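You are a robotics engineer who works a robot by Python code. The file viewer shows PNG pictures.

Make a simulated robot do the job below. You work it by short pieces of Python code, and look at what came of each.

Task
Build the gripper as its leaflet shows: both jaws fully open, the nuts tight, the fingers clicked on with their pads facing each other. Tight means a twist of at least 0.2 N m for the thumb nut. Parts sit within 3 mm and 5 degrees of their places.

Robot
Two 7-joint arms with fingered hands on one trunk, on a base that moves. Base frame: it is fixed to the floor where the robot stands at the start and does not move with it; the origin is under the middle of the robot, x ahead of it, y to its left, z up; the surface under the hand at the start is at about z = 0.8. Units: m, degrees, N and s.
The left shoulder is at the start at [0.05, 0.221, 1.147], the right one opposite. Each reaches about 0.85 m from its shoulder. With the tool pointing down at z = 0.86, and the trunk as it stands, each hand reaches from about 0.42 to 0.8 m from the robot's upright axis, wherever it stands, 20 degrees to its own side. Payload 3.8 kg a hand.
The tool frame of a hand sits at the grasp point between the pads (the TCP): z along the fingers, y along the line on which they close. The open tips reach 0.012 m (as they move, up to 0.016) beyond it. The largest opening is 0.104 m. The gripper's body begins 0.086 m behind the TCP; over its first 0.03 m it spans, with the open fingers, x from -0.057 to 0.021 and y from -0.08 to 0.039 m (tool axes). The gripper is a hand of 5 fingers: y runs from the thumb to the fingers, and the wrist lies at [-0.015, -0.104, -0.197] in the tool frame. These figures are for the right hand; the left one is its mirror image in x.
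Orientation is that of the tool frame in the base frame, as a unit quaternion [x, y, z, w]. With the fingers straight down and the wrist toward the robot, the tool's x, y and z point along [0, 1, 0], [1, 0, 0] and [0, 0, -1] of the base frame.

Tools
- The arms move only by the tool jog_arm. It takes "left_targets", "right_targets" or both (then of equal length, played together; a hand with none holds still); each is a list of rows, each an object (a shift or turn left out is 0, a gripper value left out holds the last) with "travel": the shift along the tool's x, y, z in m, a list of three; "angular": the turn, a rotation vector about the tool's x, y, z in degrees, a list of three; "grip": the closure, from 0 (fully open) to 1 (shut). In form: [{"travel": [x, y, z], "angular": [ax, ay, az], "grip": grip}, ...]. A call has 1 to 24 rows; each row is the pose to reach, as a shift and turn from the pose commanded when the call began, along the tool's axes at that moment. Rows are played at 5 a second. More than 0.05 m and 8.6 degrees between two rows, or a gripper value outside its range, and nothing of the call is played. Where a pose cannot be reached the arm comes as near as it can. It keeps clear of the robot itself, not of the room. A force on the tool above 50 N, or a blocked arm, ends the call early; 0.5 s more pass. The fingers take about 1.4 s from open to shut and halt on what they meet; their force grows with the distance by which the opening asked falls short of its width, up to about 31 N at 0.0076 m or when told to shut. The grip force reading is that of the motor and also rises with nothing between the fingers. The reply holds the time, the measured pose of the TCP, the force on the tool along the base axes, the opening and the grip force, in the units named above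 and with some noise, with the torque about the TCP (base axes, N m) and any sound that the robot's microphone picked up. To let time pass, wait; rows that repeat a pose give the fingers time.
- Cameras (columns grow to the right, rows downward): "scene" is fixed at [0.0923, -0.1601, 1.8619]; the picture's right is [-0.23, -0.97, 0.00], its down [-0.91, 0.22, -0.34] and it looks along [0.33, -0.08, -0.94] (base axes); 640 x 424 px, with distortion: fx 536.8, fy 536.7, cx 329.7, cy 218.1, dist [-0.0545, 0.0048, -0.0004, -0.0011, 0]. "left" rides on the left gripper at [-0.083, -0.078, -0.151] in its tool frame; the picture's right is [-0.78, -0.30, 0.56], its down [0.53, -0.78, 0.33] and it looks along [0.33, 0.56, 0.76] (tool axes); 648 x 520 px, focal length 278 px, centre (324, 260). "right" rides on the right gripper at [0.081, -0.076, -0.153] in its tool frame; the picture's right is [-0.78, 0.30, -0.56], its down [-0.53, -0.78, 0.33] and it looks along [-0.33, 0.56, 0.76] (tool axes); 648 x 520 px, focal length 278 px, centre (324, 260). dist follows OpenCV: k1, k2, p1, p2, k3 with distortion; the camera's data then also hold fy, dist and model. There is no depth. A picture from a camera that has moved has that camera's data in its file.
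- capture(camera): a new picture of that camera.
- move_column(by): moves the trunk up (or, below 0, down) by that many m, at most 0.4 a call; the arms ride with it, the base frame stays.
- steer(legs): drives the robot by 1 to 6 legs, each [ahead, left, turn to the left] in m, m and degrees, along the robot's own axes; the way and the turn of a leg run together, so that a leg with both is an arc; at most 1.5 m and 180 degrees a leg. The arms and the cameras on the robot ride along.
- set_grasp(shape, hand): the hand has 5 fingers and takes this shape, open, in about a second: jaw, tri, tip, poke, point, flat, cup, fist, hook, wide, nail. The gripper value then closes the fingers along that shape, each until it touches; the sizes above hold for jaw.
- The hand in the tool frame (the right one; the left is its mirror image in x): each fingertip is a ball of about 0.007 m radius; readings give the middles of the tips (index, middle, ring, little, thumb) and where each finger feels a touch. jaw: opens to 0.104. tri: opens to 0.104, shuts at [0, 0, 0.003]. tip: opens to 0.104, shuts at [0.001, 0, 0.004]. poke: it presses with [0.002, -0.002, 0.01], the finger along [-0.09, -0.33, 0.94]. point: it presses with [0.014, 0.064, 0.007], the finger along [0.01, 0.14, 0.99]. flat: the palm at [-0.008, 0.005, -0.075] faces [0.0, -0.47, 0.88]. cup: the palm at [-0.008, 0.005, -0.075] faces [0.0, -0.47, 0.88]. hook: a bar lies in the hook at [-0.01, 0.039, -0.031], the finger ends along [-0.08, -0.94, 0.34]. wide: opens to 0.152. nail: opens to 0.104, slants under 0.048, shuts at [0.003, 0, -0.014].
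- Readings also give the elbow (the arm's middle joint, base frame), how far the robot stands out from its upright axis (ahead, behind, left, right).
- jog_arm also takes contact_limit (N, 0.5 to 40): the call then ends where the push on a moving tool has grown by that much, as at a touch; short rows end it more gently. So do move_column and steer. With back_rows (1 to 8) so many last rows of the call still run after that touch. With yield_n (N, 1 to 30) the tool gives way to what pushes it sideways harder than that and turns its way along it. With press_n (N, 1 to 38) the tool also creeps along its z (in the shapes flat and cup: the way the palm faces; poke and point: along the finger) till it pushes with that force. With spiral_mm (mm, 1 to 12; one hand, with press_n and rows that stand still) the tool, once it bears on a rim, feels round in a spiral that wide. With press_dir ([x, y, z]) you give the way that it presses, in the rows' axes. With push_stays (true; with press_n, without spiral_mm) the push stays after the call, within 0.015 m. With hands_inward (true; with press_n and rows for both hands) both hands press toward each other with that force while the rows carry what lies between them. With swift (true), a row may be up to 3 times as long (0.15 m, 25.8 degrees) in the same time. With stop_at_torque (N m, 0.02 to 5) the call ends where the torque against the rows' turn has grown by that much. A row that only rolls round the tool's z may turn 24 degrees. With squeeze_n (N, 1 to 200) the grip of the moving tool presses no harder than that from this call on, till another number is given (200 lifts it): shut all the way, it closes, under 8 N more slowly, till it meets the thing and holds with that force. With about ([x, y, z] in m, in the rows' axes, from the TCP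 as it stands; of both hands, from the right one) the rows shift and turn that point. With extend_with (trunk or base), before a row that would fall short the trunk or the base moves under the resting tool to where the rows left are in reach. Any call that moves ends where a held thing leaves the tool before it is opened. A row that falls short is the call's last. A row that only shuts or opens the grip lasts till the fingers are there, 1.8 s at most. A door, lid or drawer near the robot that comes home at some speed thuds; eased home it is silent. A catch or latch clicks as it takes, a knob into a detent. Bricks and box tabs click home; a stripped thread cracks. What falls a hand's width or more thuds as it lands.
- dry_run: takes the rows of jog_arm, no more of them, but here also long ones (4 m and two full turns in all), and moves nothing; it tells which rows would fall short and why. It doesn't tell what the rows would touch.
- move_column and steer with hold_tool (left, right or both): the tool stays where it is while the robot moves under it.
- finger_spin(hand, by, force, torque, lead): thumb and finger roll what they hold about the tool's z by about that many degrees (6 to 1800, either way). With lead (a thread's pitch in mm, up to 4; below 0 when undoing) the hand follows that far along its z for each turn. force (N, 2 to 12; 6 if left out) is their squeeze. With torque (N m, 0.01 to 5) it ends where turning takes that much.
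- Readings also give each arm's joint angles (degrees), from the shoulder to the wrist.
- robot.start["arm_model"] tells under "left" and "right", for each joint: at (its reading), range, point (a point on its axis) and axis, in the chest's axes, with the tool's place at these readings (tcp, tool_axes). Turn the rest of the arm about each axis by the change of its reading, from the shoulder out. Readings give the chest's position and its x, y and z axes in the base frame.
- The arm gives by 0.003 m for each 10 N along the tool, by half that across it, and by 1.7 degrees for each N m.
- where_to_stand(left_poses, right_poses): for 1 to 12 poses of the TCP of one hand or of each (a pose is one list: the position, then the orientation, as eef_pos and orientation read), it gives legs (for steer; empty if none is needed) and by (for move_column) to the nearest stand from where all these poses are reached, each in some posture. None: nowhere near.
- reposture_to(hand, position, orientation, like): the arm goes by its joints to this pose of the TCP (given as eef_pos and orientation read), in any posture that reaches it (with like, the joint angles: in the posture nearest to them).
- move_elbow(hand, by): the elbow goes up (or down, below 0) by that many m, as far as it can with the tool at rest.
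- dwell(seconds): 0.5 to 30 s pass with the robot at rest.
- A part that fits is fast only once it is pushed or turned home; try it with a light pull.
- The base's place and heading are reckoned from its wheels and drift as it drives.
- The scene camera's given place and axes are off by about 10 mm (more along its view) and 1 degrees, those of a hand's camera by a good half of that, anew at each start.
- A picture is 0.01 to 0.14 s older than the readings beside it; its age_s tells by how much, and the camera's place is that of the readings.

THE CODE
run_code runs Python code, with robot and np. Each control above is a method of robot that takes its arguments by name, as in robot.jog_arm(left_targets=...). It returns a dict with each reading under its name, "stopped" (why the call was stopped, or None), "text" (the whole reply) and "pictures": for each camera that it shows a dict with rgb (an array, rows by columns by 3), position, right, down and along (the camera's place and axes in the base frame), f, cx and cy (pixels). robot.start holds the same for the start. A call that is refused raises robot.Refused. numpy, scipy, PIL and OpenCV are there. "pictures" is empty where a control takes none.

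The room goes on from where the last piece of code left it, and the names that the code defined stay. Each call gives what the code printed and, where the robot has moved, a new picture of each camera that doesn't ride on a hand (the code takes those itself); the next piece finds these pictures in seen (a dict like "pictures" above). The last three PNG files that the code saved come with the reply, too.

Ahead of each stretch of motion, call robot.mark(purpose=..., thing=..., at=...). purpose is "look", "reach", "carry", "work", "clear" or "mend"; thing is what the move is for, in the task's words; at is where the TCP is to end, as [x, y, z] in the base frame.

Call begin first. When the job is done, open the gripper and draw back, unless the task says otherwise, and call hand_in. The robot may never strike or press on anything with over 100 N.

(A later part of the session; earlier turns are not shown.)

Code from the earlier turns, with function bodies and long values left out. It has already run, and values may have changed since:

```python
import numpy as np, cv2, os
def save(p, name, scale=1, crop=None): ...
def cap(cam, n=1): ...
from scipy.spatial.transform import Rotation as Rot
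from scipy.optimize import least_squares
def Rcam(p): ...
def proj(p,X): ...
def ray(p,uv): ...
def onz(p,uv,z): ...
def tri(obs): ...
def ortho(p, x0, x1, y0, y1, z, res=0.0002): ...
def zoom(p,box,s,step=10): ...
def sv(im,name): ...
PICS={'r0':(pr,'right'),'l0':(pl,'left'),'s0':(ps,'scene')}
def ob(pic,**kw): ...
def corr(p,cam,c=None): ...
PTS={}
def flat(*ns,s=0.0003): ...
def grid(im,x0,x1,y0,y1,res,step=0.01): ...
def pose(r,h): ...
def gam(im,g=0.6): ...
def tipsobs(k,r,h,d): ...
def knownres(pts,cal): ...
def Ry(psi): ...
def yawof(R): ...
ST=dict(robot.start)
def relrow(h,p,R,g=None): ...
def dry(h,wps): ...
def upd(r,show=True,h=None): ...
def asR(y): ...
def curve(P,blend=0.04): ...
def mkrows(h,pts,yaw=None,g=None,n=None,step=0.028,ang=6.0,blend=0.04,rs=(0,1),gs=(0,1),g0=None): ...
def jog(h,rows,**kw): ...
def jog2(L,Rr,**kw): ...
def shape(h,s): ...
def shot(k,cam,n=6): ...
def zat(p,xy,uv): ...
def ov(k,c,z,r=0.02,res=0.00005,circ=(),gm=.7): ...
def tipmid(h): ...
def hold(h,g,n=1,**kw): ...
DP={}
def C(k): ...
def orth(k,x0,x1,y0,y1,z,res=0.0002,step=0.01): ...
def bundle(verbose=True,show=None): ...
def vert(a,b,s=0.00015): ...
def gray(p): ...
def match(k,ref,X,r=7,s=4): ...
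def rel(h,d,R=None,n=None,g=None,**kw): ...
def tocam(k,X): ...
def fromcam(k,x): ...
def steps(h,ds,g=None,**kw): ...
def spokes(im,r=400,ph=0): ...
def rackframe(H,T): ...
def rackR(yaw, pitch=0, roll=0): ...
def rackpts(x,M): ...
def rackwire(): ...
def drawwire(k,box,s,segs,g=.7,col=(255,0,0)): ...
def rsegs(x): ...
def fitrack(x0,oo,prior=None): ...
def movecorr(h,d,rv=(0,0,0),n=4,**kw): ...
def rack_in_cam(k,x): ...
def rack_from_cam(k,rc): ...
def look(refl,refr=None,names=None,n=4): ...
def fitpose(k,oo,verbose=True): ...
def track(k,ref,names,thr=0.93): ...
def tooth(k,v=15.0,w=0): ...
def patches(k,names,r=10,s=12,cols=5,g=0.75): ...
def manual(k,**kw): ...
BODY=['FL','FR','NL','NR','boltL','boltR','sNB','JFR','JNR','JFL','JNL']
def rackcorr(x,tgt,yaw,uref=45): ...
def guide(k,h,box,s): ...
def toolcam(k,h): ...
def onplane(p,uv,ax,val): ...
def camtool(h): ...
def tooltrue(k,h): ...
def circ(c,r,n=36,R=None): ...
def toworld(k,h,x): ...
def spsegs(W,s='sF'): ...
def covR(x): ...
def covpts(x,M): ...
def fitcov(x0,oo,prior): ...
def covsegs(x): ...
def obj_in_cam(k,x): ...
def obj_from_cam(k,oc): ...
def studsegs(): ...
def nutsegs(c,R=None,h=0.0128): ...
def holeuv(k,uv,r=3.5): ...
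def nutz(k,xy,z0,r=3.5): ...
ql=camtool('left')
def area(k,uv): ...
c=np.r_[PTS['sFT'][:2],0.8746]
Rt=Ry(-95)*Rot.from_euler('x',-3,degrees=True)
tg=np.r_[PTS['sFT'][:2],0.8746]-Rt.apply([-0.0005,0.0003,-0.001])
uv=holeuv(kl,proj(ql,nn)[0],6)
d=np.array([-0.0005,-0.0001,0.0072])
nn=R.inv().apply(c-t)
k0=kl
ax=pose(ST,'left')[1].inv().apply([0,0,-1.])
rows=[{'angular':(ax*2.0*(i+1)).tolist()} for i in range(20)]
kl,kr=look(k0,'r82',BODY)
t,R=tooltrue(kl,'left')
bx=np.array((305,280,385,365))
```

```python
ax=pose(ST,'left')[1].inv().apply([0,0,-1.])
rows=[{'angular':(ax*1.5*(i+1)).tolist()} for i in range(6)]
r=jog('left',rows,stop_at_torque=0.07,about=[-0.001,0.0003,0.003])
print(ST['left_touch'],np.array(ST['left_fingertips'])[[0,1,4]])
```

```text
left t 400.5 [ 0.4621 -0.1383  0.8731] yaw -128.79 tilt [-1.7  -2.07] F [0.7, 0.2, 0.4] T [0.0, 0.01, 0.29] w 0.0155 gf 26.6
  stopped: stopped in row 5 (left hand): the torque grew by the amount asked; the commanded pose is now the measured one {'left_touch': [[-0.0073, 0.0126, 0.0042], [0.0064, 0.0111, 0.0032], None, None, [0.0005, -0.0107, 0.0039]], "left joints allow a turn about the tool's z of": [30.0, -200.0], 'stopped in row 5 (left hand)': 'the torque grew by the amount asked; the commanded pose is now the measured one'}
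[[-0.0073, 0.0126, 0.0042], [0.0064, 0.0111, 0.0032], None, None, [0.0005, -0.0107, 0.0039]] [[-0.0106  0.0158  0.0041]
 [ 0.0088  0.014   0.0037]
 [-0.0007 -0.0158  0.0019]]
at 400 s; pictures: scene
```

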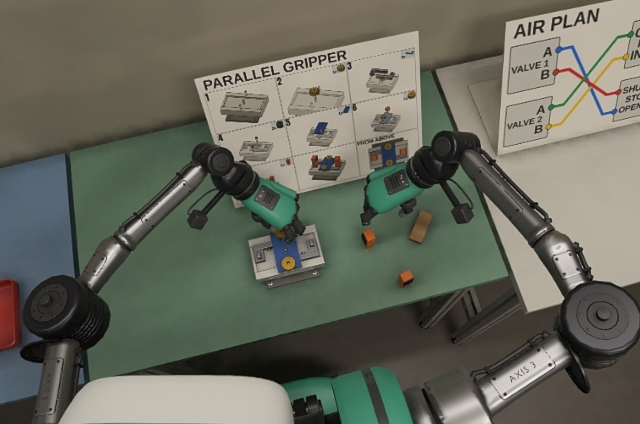

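```python
def camat(h,t,R):
    q=camtool(h); o=dict(q)
    for k_ in('right','down','along'): o[k_]=R.apply(q[k_])
    o['position']=t+R.apply(q['position']); return o
P=np.array([[0.427,-0.086,0.86],[0.427,-0.192,0.86],[0.427,-0.192,0.93],[0.427,-0.086,0.93],[0.418,-0.308,0.85],[0.32,-0.36,0.85]])
for t_,y_ in[((0.47,0.07,0.87),-60),((0.45,0.07,0.89),-70),((0.42,0.07,0.89),-70),((0.42,0.08,0.88),-80),((0.40,0.07,0.88),-65)]:
    q_=camat('left',np.array(t_),Ry(y_)); print(t_,y_,q_['position'].round(3),proj(q_,P).round(0).tolist())
save(PICS['l26'][0],'a.png',1.4)
```

```text
(0.47, 0.07, 0.87) -60 [0.372 0.089 1.02 ] [[414.0, 118.0], [418.0, 24.0], [387.0, -77.0], [375.0, 28.0], [433.0, -48.0], [550.0, -163.0]]
(0.45, 0.07, 0.89) -70 [0.357 0.106 1.04 ] [[369.0, 152.0], [361.0, 77.0], [324.0, 10.0], [326.0, 90.0], [365.0, 20.0], [439.0, -63.0]]
(0.42, 0.07, 0.89) -70 [0.327 0.106 1.04 ] [[340.0, 166.0], [337.0, 93.0], [297.0, 33.0], [293.0, 112.0], [344.0, 36.0], [413.0, -43.0]]
(0.42, 0.08, 0.88) -80 [0.334 0.132 1.03 ] [[310.0, 167.0], [298.0, 105.0], [254.0, 51.0], [258.0, 115.0], [299.0, 58.0], [351.0, -12.0]]
(0.4, 0.07, 0.88) -65 [0.304 0.098 1.03 ] [[329.0, 161.0], [334.0, 83.0], [293.0, 19.0], [278.0, 105.0], [349.0, 21.0], [427.0, -61.0]]
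at 400 s; pictures: a.png
```

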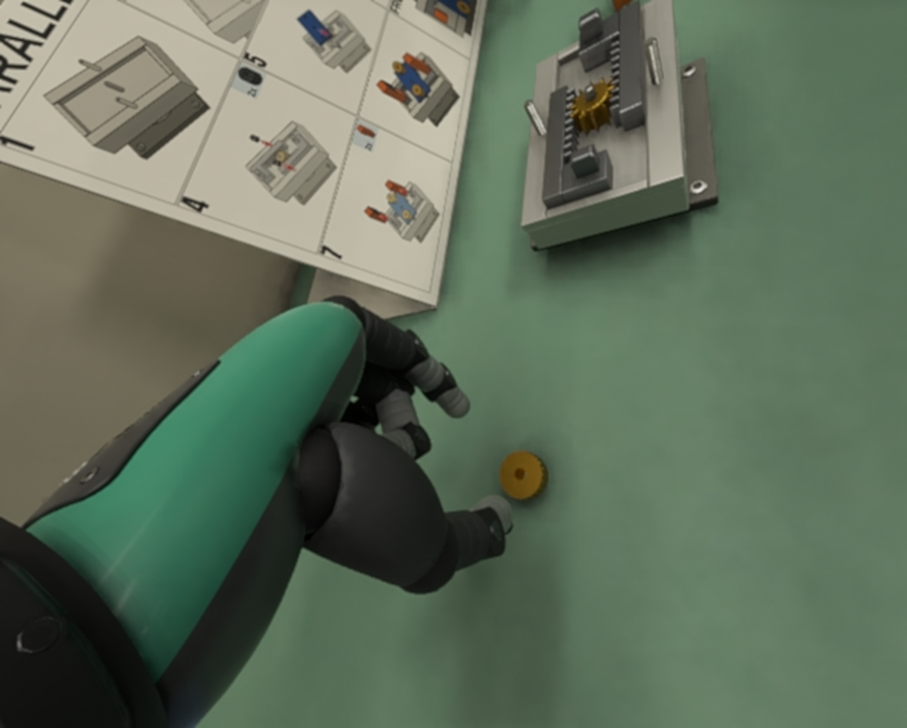

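```python
pk=np.array([0.45,0.085,0.89])
robot.mark(purpose='clear',thing='second thumb nut',at=pk.tolist())
jog('left',[{'grip':0.66},{'grip':0.6,'travel':[0,0,-0.005]},{'grip':0.55,'travel':[0,0,-0.016]}])
t,R=pose(ST,'left')
jog('left',mkrows('left',[t+[0,0.012,0.02],np.array([0.452,0.0,0.905]),pk],-70,n=14,g=0.0,gs=(0.2,0.9)))
kl,kr=look('l26','r82',BODY)
print(nutz(kr,PTS['sFT'][:2],0.875,r=3.2),nutz(kr,PTS['sNT'][:2],0.875))
save(PICS[kl][0],'a.png',1.6); sv(patches(kl,BODY),'b.png'); save(PICS[kr][0],'c.png',1.6); print(kl,kr)
```

```text
left t 402.3 [ 0.4617 -0.1365  0.8879] yaw -129.26 tilt [-1.75 -2.17] F [0.3, 0.2, 0.7] T [0.04, 0.04, -0.03] w 0.0456 gf 0.1
  stopped: None {"left joints allow a turn about the tool's z of": [30.0, -200.0]}
left t 405.5 [0.4493 0.0846 0.8925] yaw -70.08 tilt [-0.23 -0.04] F [0.6, -0.1, -0.7] T [0.0, -0.03, 0.01] w 0.101 gf 0.1
  stopped: None {"left joints allow a turn about the tool's z of": [170.0, -160.0]}
l90 dp [-0.4 -1.2 -0. ] [ 0.02 -0.05 -0.07] n 5 maxres 0.28
r90 dp [-0.1 -0.2 -0.3] [0.01 0.02 0.05] n 6 maxres 0.18
(np.float64(0.8743), np.float64(0.03), array([374.24, 194.23])) (np.float64(0.87435), np.float64(0.0), array([333.37, 159.54]))
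l90 r90
at 406 s; pictures: scene, a.png, b.png, c.png
```

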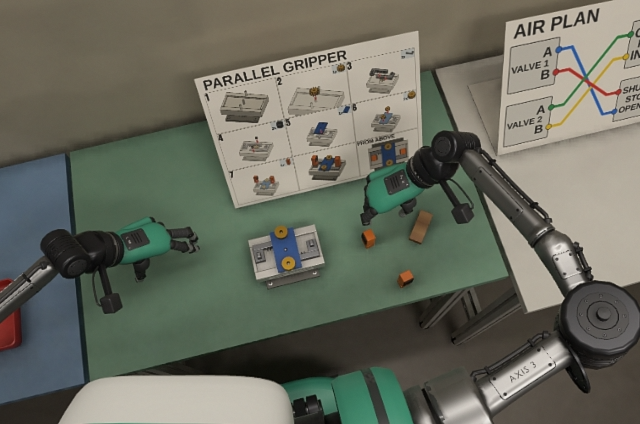

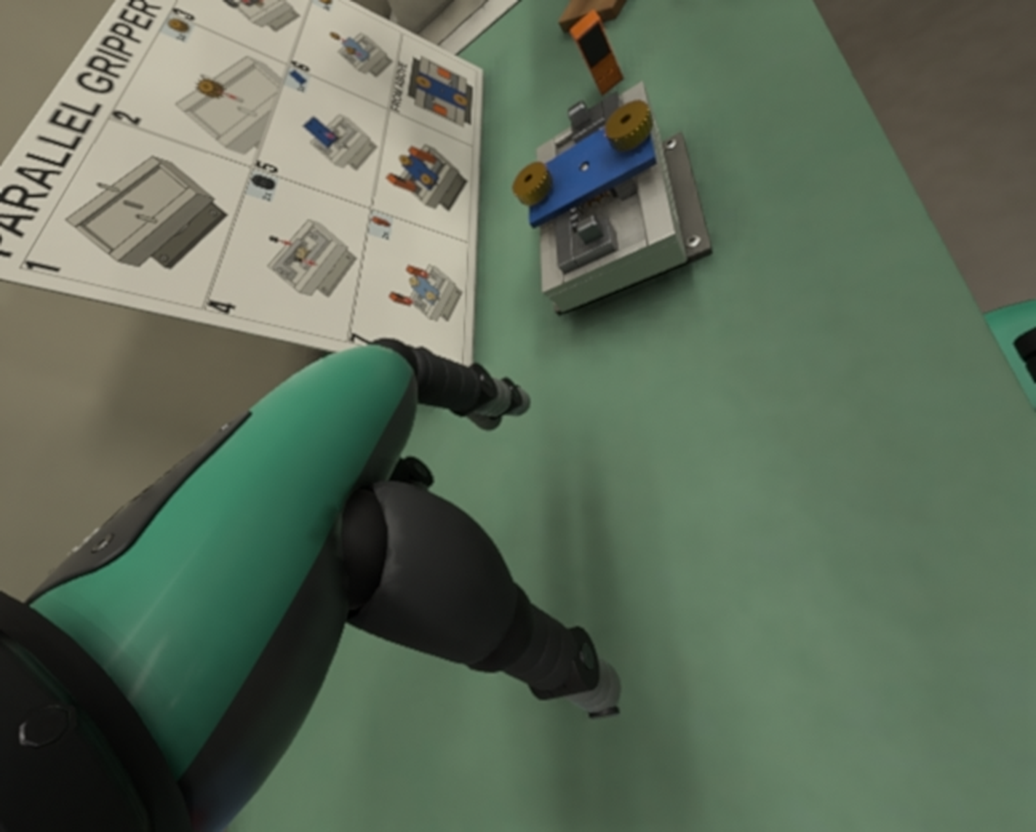

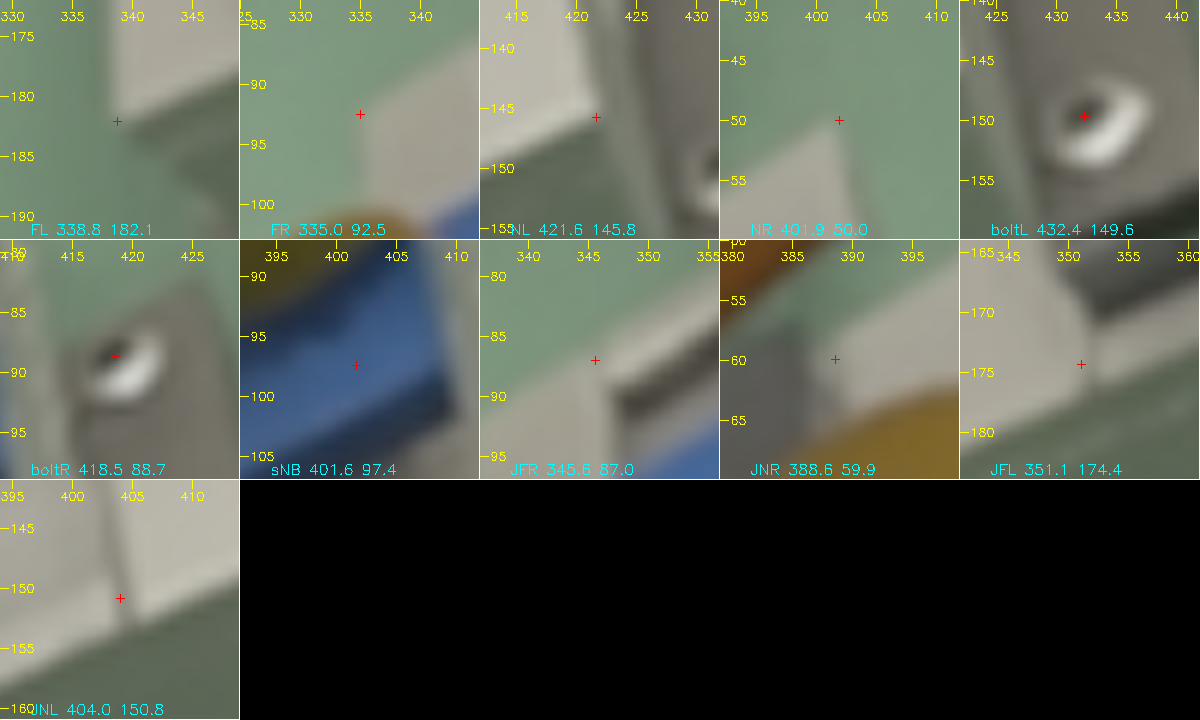

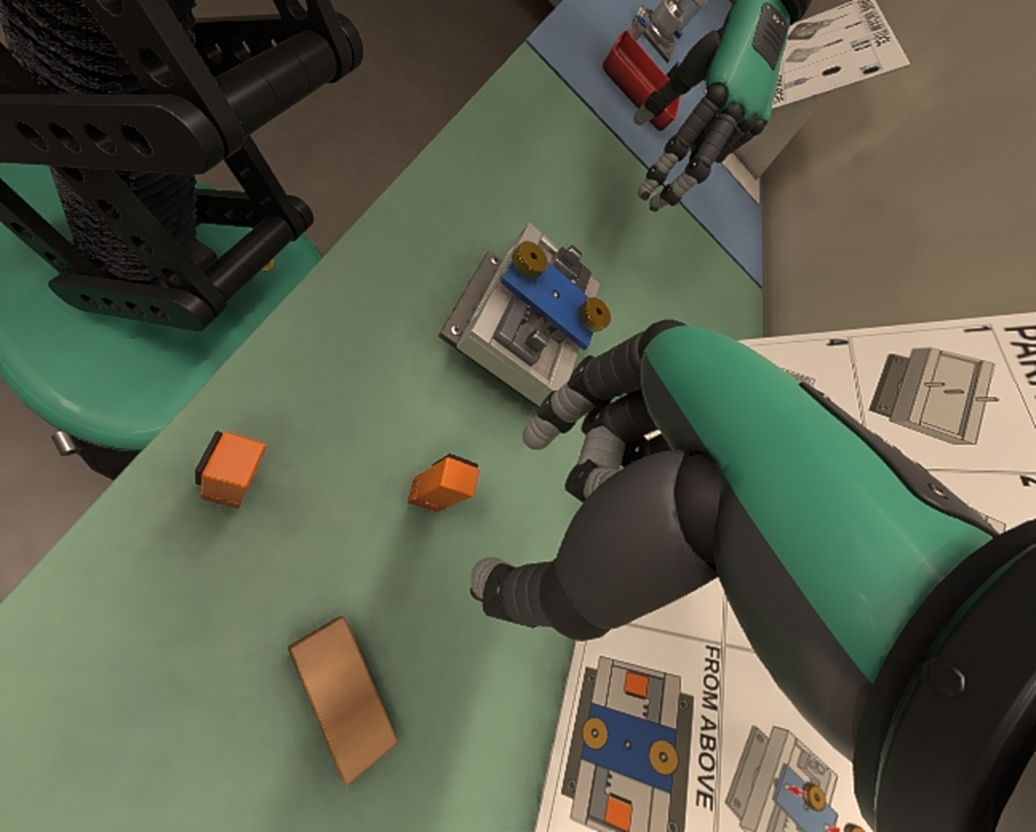

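```python
F1=np.array([0.418,-0.308,0.826]); F2=np.array([0.32,-0.36,0.826])
def tile(ks,X,half=32,s=7,segs=[],g=.7,cols=3):
    ims=[]
    for k in ks:
        u=proj(C(k),X)[0]; bx=np.array((u[0]-half,u[1]-half,u[0]+half,u[1]+half)).round().astype(int); bx[2:]=bx[:2]+2*half
        im=drawwire(k,bx,s,segs,g=g); cv2.putText(im,k,(40,im.shape[0]-10),0,.6,(0,255,255),1); ims.append(im)
    while len(ims)%cols: ims.append(ims[0]*0)
    return np.vstack([np.hstack(ims[i:i+cols]) for i in range(0,len(ims),cols)])
for k in PICS:
    if PICS[k][1]=='scene': continue
    a=proj(C(k),np.array([F1,F2])); dd=np.linalg.norm(C(k)['position']-np.array([F1,F2]),axis=1)
    ok=[(20<u[0]<628 and 20<u[1]<500) for u in a]
    if any(ok): print(k,k in DP,[(u.round(0).tolist(),round(d_,2)) if o else None for u,d_,o in zip(a,dd,ok)],end=' | ')
sv(tile(['r90','l61','l79','l68','l64','l81'],F1,half=38,s=6),'a.png')
```

```text
r0 True [([286.0, 423.0], np.float64(0.42)), None] | r1 True [([226.0, 318.0], np.float64(0.31)), ([99.0, 391.0], np.float64(0.29))] | l4 True [([443.0, 158.0], np.float64(0.29)), ([604.0, 86.0], np.float64(0.31))] | r4 True [([227.0, 318.0], np.float64(0.31)), ([100.0, 391.0], np.float64(0.29))] | l5 True [([444.0, 142.0], np.float64(0.27)), ([623.0, 58.0], np.float64(0.29))] | r5 True [([227.0, 317.0], np.float64(0.31)), ([100.0, 391.0], np.float64(0.29))] | l6 True [([435.0, 124.0], np.float64(0.26)), ([628.0, 25.0], np.float64(0.28))] | r6 True [([227.0, 318.0], np.float64(0.31)), ([101.0, 391.0], np.float64(0.3))] | r7 True [([227.0, 318.0], np.float64(0.31)), ([100.0, 391.0], np.float64(0.29))] | r9 True [([227.0, 317.0], np.float64(0.31)), ([100.0, 391.0], np.float64(0.29))] | r10 True [([227.0, 317.0], np.float64(0.31)), ([100.0, 391.0], np.float64(0.29))] | r11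 True [([227.0, 317.0], np.float64(0.31)), ([100.0, 391.0], np.float64(0.29))] | r12 True [([227.0, 317.0], np.float64(0.31)), ([100.0, 391.0], np.float64(0.29))] | r13 True [([227.0, 317.0], np.float64(0.31)), ([100.0, 391.0], np.float64(0.29))] | r15 True [([227.0, 317.0], np.float64(0.31)), ([100.0, 391.0], np.float64(0.29))] | r16 True [([227.0, 317.0], np.float64(0.31)), ([100.0, 391.0], np.float64(0.29))] | r17 True [([227.0, 317.0], np.float64(0.31)), ([100.0, 391.0], np.float64(0.29))] | r18 True [([227.0, 317.0], np.float64(0.31)), ([100.0, 391.0], np.float64(0.29))] | l20 True [([557.0, 235.0], np.float64(0.23)), None] | r20 True [([227.0, 317.0], np.float64(0.31)), ([100.0, 390.0], np.float64(0.3))] | l21 True [([558.0, 230.0], np.float64(0.22)), None] | r21 True [([227.0, 317.0], np.float64(0.31)), ([100.0, 391.0], np.float64(0.29))] | l22 True [([559.0, 222.0], np.float64(0.21)), None] | r22 True [([227.0, 317.0], np.float64(0.31)), ([100.0, 391.0], np.float64(0.29))] | l23 True [([561.0, 219.0], np.float64(0.2)), None] | l24 True [([561.0, 219.0], np.float64(0.2)), None] | r24 True [([227.0, 317.0], np.float64(0.31)), ([100.0, 391.0], np.float64(0.29))] | l25 True [([549.0, 226.0], np.float64(0.2)), None] | r25 True [([227.0, 318.0], np.float64(0.31)), ([100.0, 391.0], np.float64(0.3))] | r26 True [([251.0, 136.0], np.float64(0.25)), ([58.0, 80.0], np.float64(0.23))] | r27 True [([267.0, 108.0], np.float64(0.23)), ([52.0, 30.0], np.float64(0.22))] | r28 True [([265.0, 109.0], np.float64(0.23)), ([47.0, 31.0], np.float64(0.22))] | r29 True [([253.0, 136.0], np.float64(0.24)), ([60.0, 80.0], np.float64(0.23))] | r30 True [([207.0, 263.0], np.float64(0.25)), None] | r31 True [([209.0, 177.0], np.float64(0.19)), None] | r32 True [([229.0, 135.0], np.float64(0.17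)), None] | r33 True [([226.0, 136.0], np.float64(0.17)), None] | r34 False [([217.0, 166.0], np.float64(0.18)), None] | r35 False [([217.0, 165.0], np.float64(0.18)), None] | r36 False [([217.0, 165.0], np.float64(0.18)), None] | r41 False [([448.0, 197.0], np.float64(0.37)), ([382.0, 171.0], np.float64(0.29))] | r42 False [([470.0, 186.0], np.float64(0.36)), ([404.0, 155.0], np.float64(0.27))] | r43 False [([470.0, 186.0], np.float64(0.36)), ([404.0, 154.0], np.float64(0.27))] | r44 False [([452.0, 197.0], np.float64(0.37)), ([386.0, 171.0], np.float64(0.29))] | r50 True [([259.0, 193.0], np.float64(0.26)), ([128.0, 252.0], np.float64(0.21))] | r51 True [([277.0, 165.0], np.float64(0.23)), ([125.0, 228.0], np.float64(0.17))] | r52 True [([286.0, 155.0], np.float64(0.22)), ([128.0, 215.0], np.float64(0.16))] | r53 True [([286.0, 155.0], np.float64(0.22)), ([128.0, 215.0], np.float64(0.16))] | r54 False [([272.0, 176.0], np.float64(0.24)), ([131.0, 237.0], np.float64(0.19))] | r59 True [([276.0, 305.0], np.float64(0.28)), ([141.0, 302.0], np.float64(0.26))] | l61 True [([539.0, 166.0], np.float64(0.26)), None] | r61 True [([275.0, 305.0], np.float64(0.28)), ([141.0, 302.0], np.float64(0.26))] | l62 True [([538.0, 155.0], np.float64(0.25)), None] | r62 True [([275.0, 305.0], np.float64(0.28)), ([141.0, 302.0], np.float64(0.26))] | l63 True [([536.0, 155.0], np.float64(0.25)), None] | r63 True [([276.0, 305.0], np.float64(0.28)), ([142.0, 302.0], np.float64(0.26))] | l64 True [([537.0, 154.0], np.float64(0.25)), None] | r64 True [([276.0, 305.0], np.float64(0.28)), ([142.0, 302.0], np.float64(0.26))] | l65 True [([360.0, 165.0], np.float64(0.3)), ([469.0, 86.0], np.float64(0.31))] | r65 True [([277.0, 304.0], np.float64(0.28)), ([145.0, 301.0], np.float64(0.26))] | l66 True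 [([361.0, 163.0], np.float64(0.3)), ([470.0, 84.0], np.float64(0.31))] | r66 True [([276.0, 305.0], np.float64(0.28)), ([142.0, 302.0], np.float64(0.26))] | l67 True [([370.0, 155.0], np.float64(0.3)), ([483.0, 72.0], np.float64(0.31))] | r67 True [([276.0, 305.0], np.float64(0.28)), ([142.0, 302.0], np.float64(0.26))] | l68 True [([367.0, 158.0], np.float64(0.3)), ([478.0, 76.0], np.float64(0.31))] | r68 True [([276.0, 305.0], np.float64(0.28)), ([142.0, 302.0], np.float64(0.26))] | l69 True [([367.0, 161.0], np.float64(0.3)), ([478.0, 81.0], np.float64(0.31))] | r69 True [([276.0, 305.0], np.float64(0.28)), ([142.0, 302.0], np.float64(0.26))] | l70 True [([367.0, 157.0], np.float64(0.3)), ([480.0, 75.0], np.float64(0.31))] | l71 True [([329.0, 177.0], np.float64(0.31)), ([408.0, 93.0], np.float64(0.33))] | r71 True [([276.0, 305.0], np.float64(0.28)), ([142.0, 302.0], np.float64(0.26))] | l72 True [([300.0, 200.0], np.float64(0.32)), ([359.0, 117.0], np.float64(0.34))] | r72 True [([276.0, 305.0], np.float64(0.28)), ([143.0, 302.0], np.float64(0.26))] | l73 True [([278.0, 223.0], np.float64(0.33)), ([324.0, 140.0], np.float64(0.35))] | r73 True [([277.0, 305.0], np.float64(0.28)), ([145.0, 303.0], np.float64(0.26))] | l74 True [([288.0, 222.0], np.float64(0.33)), ([332.0, 140.0], np.float64(0.36))] | r74 True [([276.0, 304.0], np.float64(0.28)), ([142.0, 302.0], np.float64(0.26))] | l75 True [([282.0, 217.0], np.float64(0.33)), ([328.0, 134.0], np.float64(0.36))] | l76 True [([245.0, 275.0], np.float64(0.34)), ([263.0, 193.0], np.float64(0.38))] | r76 True [([276.0, 304.0], np.float64(0.28)), ([142.0, 302.0], np.float64(0.26))] | r77 True [([276.0, 304.0], np.float64(0.28)), ([142.0, 302.0], np.float64(0.26))] | l79 True [([596.0, 188.0], np.float64(0.25)), None] | r79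 True [([276.0, 304.0], np.float64(0.28)), ([143.0, 302.0], np.float64(0.26))] | l80 True [([598.0, 177.0], np.float64(0.24)), None] | r80 True [([276.0, 304.0], np.float64(0.28)), ([143.0, 302.0], np.float64(0.26))] | l81 True [([599.0, 174.0], np.float64(0.24)), None] | r81 True [([276.0, 304.0], np.float64(0.28)), ([143.0, 302.0], np.float64(0.26))] | l82 True [([595.0, 187.0], np.float64(0.25)), None] | r82 True [([276.0, 304.0], np.float64(0.28)), ([143.0, 302.0], np.float64(0.26))] | l83 True [([597.0, 175.0], np.float64(0.24)), None] | l84 True [([365.0, 155.0], np.float64(0.3)), ([444.0, 61.0], np.float64(0.34))] | r84 True [([276.0, 305.0], np.float64(0.28)), ([142.0, 302.0], np.float64(0.26))] | l85 True [([250.0, 262.0], np.float64(0.34)), ([251.0, 191.0], np.float64(0.4))] | r85 True [([276.0, 304.0], np.float64(0.28)), ([142.0, 302.0], np.float64(0.26))] | l86 True [([235.0, 314.0], np.float64(0.34)), ([221.0, 247.0], np.float64(0.41))] | r86 True [([277.0, 305.0], np.float64(0.28)), ([145.0, 303.0], np.float64(0.26))] | l87 True [([335.0, 184.0], np.float64(0.32)), ([385.0, 100.0], np.float64(0.37))] | r87 True [([276.0, 305.0], np.float64(0.28)), ([142.0, 302.0], np.float64(0.26))] | l88 True [([331.0, 180.0], np.float64(0.32)), ([381.0, 95.0], np.float64(0.36))] | l89 True [([278.0, 229.0], np.float64(0.33)), ([295.0, 155.0], np.float64(0.39))] | r89 True [([276.0, 305.0], np.float64(0.28)), ([141.0, 302.0], np.float64(0.26))] | l90 True [([374.0, 34.0], np.float64(0.48)), None] | r90 True [([276.0, 305.0], np.float64(0.28)), ([142.0, 302.0], np.float64(0.26))] |
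at 406 s; pictures: a.png
```

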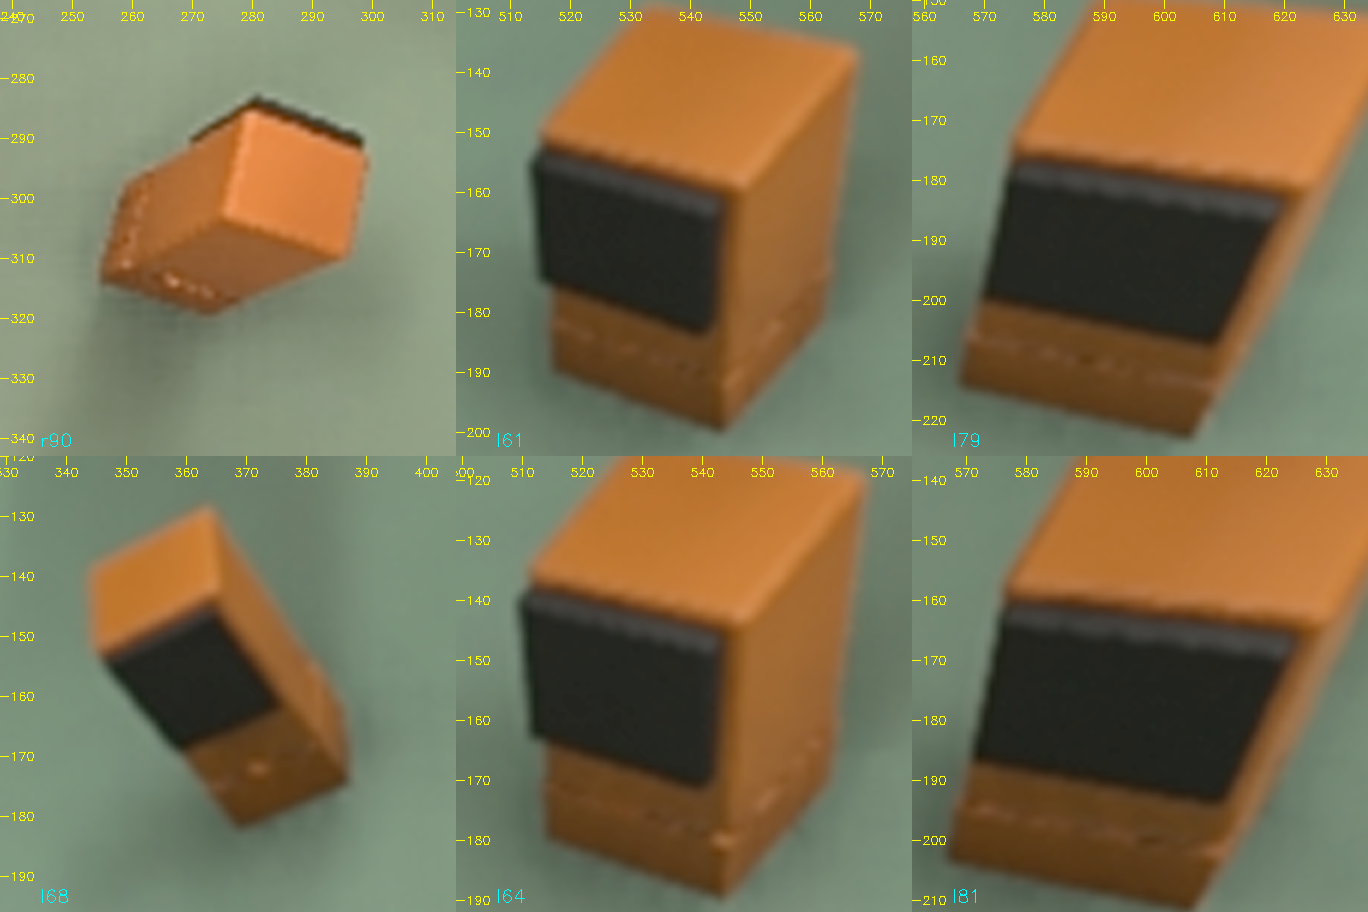

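```python
from scipy.spatial import ConvexHull
from scipy.ndimage import map_coordinates
# finger frame: origin bottom centre, x = pad normal, z up.  x=(x,y,z,yaw,tiltx,tilty); dims=(T,W,H,Tp,Wp,z0p,z1p)
FD=np.array([0.0165,0.0215,0.051,0.002,0.019,0.025,0.050])
def fR(x): return Rot.from_rotvec(np.radians([x[4],x[5],0]))*Rot.from_euler('z',x[3],degrees=True)
def boxv(lo,hi): return np.array([[a,b,c] for a in(lo[0],hi[0]) for b in(lo[1],hi[1]) for c in(lo[2],hi[2])])
def fverts(x,D):
    A=boxv((-D[0]/2,-D[1]/2,0),(D[0]/2,D[1]/2,D[2])); B=boxv((D[0]/2-0.001,-D[4]/2,D[5]),(D[0]/2+D[3],D[4]/2,D[6]))
    return fR(x).apply(np.vstack([A,B]))+x[:3]
BE=[(i,j) for i in range(8) for j in range(i+1,8) if bin(i^j).count('1')==1]
def fsegs(x,D=None):
    V=fverts(x,FD if D is None else D); return [(V[i+o],V[j+o]) for o in(0,8) for i,j in BE]
def inhull(P,H,m=0): return np.all(P@H.equations[:,:2].T+H.equations[:,2]<m,axis=1)
def edgeobs(k,V,w=2.5,mask=None,minc=22,ends=2.0):
    p=C(k); U=proj(p,V); im=p['rgb'].astype(float); obs=[]
    nb=len(V)//8; Hs=[ConvexHull(U[8*b:8*b+8]) for b in range(nb)]
    for b,H in enumerate(Hs):
        for (i,j),eq in zip(H.simplices,H.equations):
            i+=8*b; j+=8*b; L=np.linalg.norm(U[i]-U[j]); n=eq[:2]
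            for s in np.arange(ends,L-ends,1.5):
                q=U[i]+(U[j]-U[i])*s/L
                if any(inhull(q[None],Hs[o],1.5)[0] for o in range(nb) if o!=b): continue
                if not(6<q[0]<641 and 6<q[1]<513): continue
                if mask is not None and not mask(k,q): continue
                ts=np.arange(-w,w+.01,.25); Q=q+ts[:,None]*n
                c=np.stack([map_coordinates(im[...,ch],[Q[:,1],Q[:,0]],order=1) for ch in range(3)],1)
                dv=c[-2:].mean(0)-c[:2].mean(0)
                if np.linalg.norm(dv)<minc: continue
                f=(c-c[:2].mean(0))@dv/(dv@dv); ii=np.where((f[:-1]<.5)&(f[1:]>=.5))[0]
                if len(ii)!=1: continue
                a=ii[0]; obs.append((k,i,j,q+n*(ts[a]+.25*(.5-f[a])/(f[a+1]-f[a])),n))
    return obs
def edgeres(obs,V,cams):
    Us={k:proj(cams[k],V) for k in cams}; r=[]
    for k,i,j,q,n in obs:
        U=Us[k]; d=U[j]-U[i]; m=np.array([-d[1],d[0]])/np.linalg.norm(d); m*=np.sign(m@n); r.append((q-U[i])@m)
    return np.array(r)
def fitfinger(x0,ks,D=None,freeD=False,prior=(.005,.005,.0002,10,.01,.01),mask=None,ws=(4,3,2.5,2.5)):
    x=np.array(x0,float); x0=x.copy(); D=(FD if D is None else D).copy(); D0=D.copy(); cams={k:C(k) for k in ks}
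    for w in ws:
        obs=sum([edgeobs(k,fverts(x,D),w,mask) for k in ks],[])
        def res(z):
            DD=z[6:] if freeD else D
            return np.r_[edgeres(obs,fverts(z[:6],DD),cams)/0.4,(z[:6]-x0)/np.array(prior),((DD-D0)/0.002)]
        s=least_squares(res,np.r_[x,D] if freeD else x,x_scale=[.001]*3+[1]*3+([.001]*7 if freeD else []),loss='soft_l1')
        x=s.x[:6]; D=s.x[6:] if freeD else D
    e=edgeres(obs,fverts(x,D),cams); print('fit',x.round(4),(D*1000).round(1) if freeD else '',{k:(sum(o[0]==k for o in obs),round(float(np.median(np.abs(e[[o[0]==k for o in obs]]))),2)) for k in ks if any(o[0]==k for o in obs)})
    return (x,D) if freeD else x
ks1=['r90','l61','l68','l63','r30','r32','r52','r27','r4','l6']
x1,D1=fitfinger([0.418,-0.308,0.8007,100,0,0],ks1,freeD=True)
sv(tile(ks1[:9],F1,half=40,s=5,segs=fsegs(x1,D1)),'a.png')
sv(tile(['r90','r52','r51','r27','r4','l68','l6','r42','l4'],F2,half=50,s=4),'b.png')
```

```text
fit [  0.4176  -0.3076   0.8007 100.6803  -0.0013   0.0034] [17.  21.2 51.6  2.  19.  25.  50. ] {'r90': (50, 0.25), 'l61': (108, 0.29), 'l68': (71, 0.13), 'l63': (115, 0.25), 'r30': (57, 0.32), 'r32': (179, 0.35), 'r52': (88, 0.2), 'r27': (135, 0.16), 'r4': (41, 0.42), 'l6': (99, 0.08)}
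at 406 s; pictures: a.png, b.png
```

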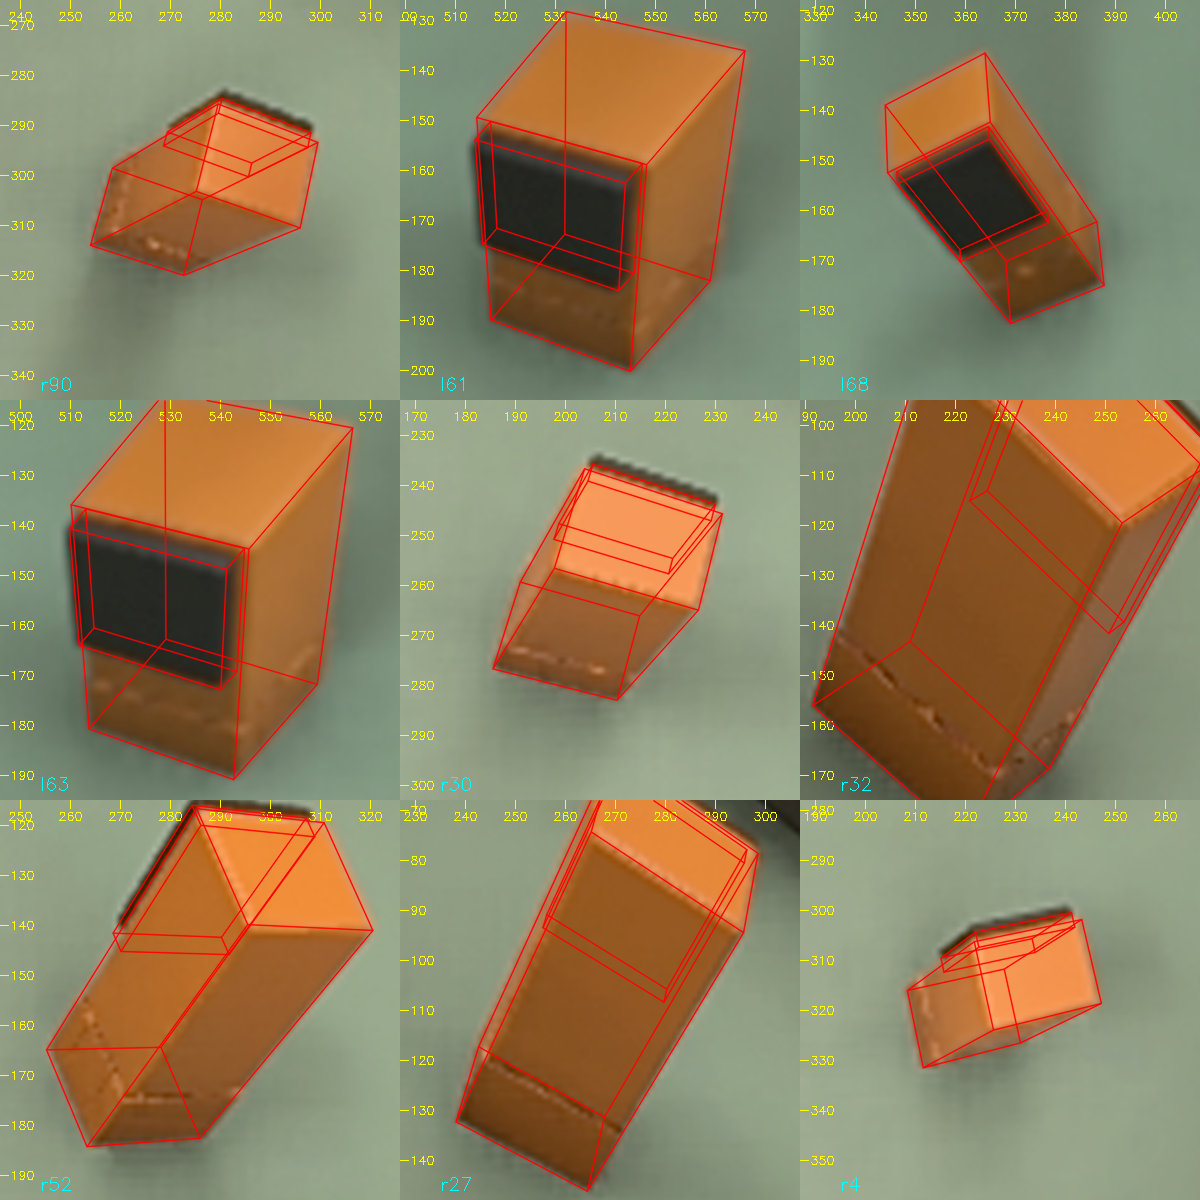

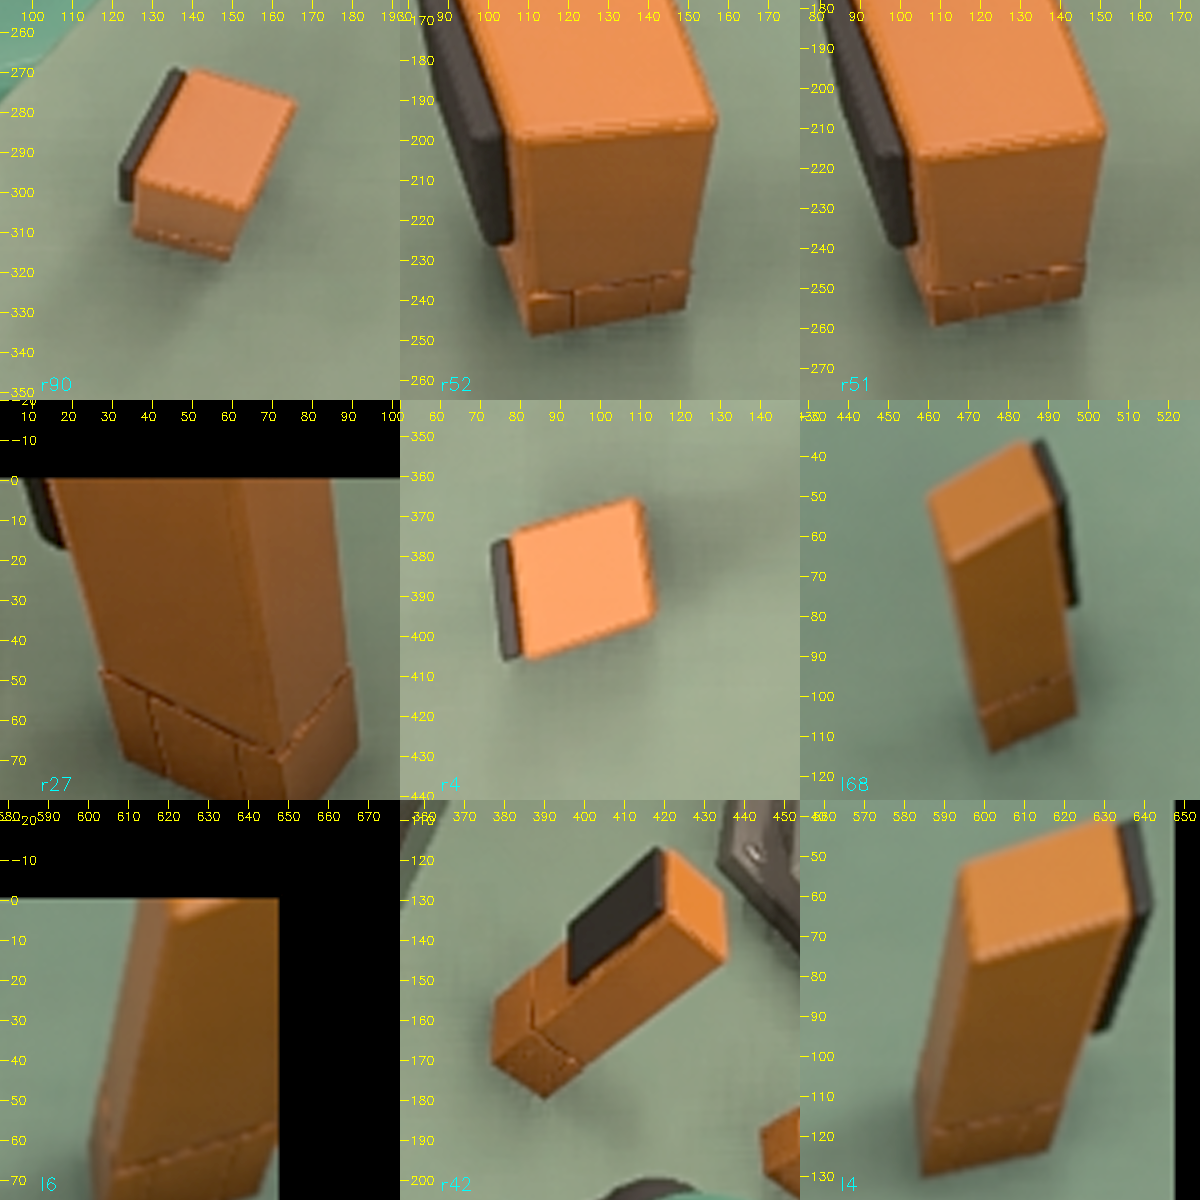

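```python
FD=np.array([0.0168,0.0212,0.0516,0.003,0.019,0.025,0.050])
ks2=['r90','r52','r51','r50','r4','l68','l4','l74','r26']
c0=onz(C('r90'),np.array([146.,286.]),0.8523); print(c0)
x2,D2=fitfinger([np.ravel(c0)[0],np.ravel(c0)[1],0.8007,200,0,0],ks2,freeD=True,ws=(6,5,4,3,2.5,2.5))
sv(tile(ks2,x2[:3]+[0,0,.026],half=66,s=3,segs=fsegs(x2,D2)),'a.png')
TA=np.array([0.427,-0.086,0.859]); TB=np.array([0.427,-0.192,0.859])
sv(tile(['r90','l90','l61','l79','l82','l64'],TB,half=22,s=10),'b.png')
sv(tile(['r90','l90','l60','l59','l74','l87'],TA,half=22,s=10),'c.png')
```

```text
[ 0.3181 -0.3547  0.8523]
fit [  0.3188  -0.3552   0.8008 191.0396  -0.0105  -0.0025] [17.2 21.1 51.6  3.  19.  26.6 50.7] {'r90': (81, 0.38), 'r52': (177, 0.24), 'r51': (162, 0.12), 'r50': (117, 0.39), 'r4': (73, 0.5), 'l68': (113, 0.21), 'l4': (142, 0.16), 'l74': (68, 0.18), 'r26': (175, 0.2)}
at 406 s; pictures: a.png, b.png, c.png
```

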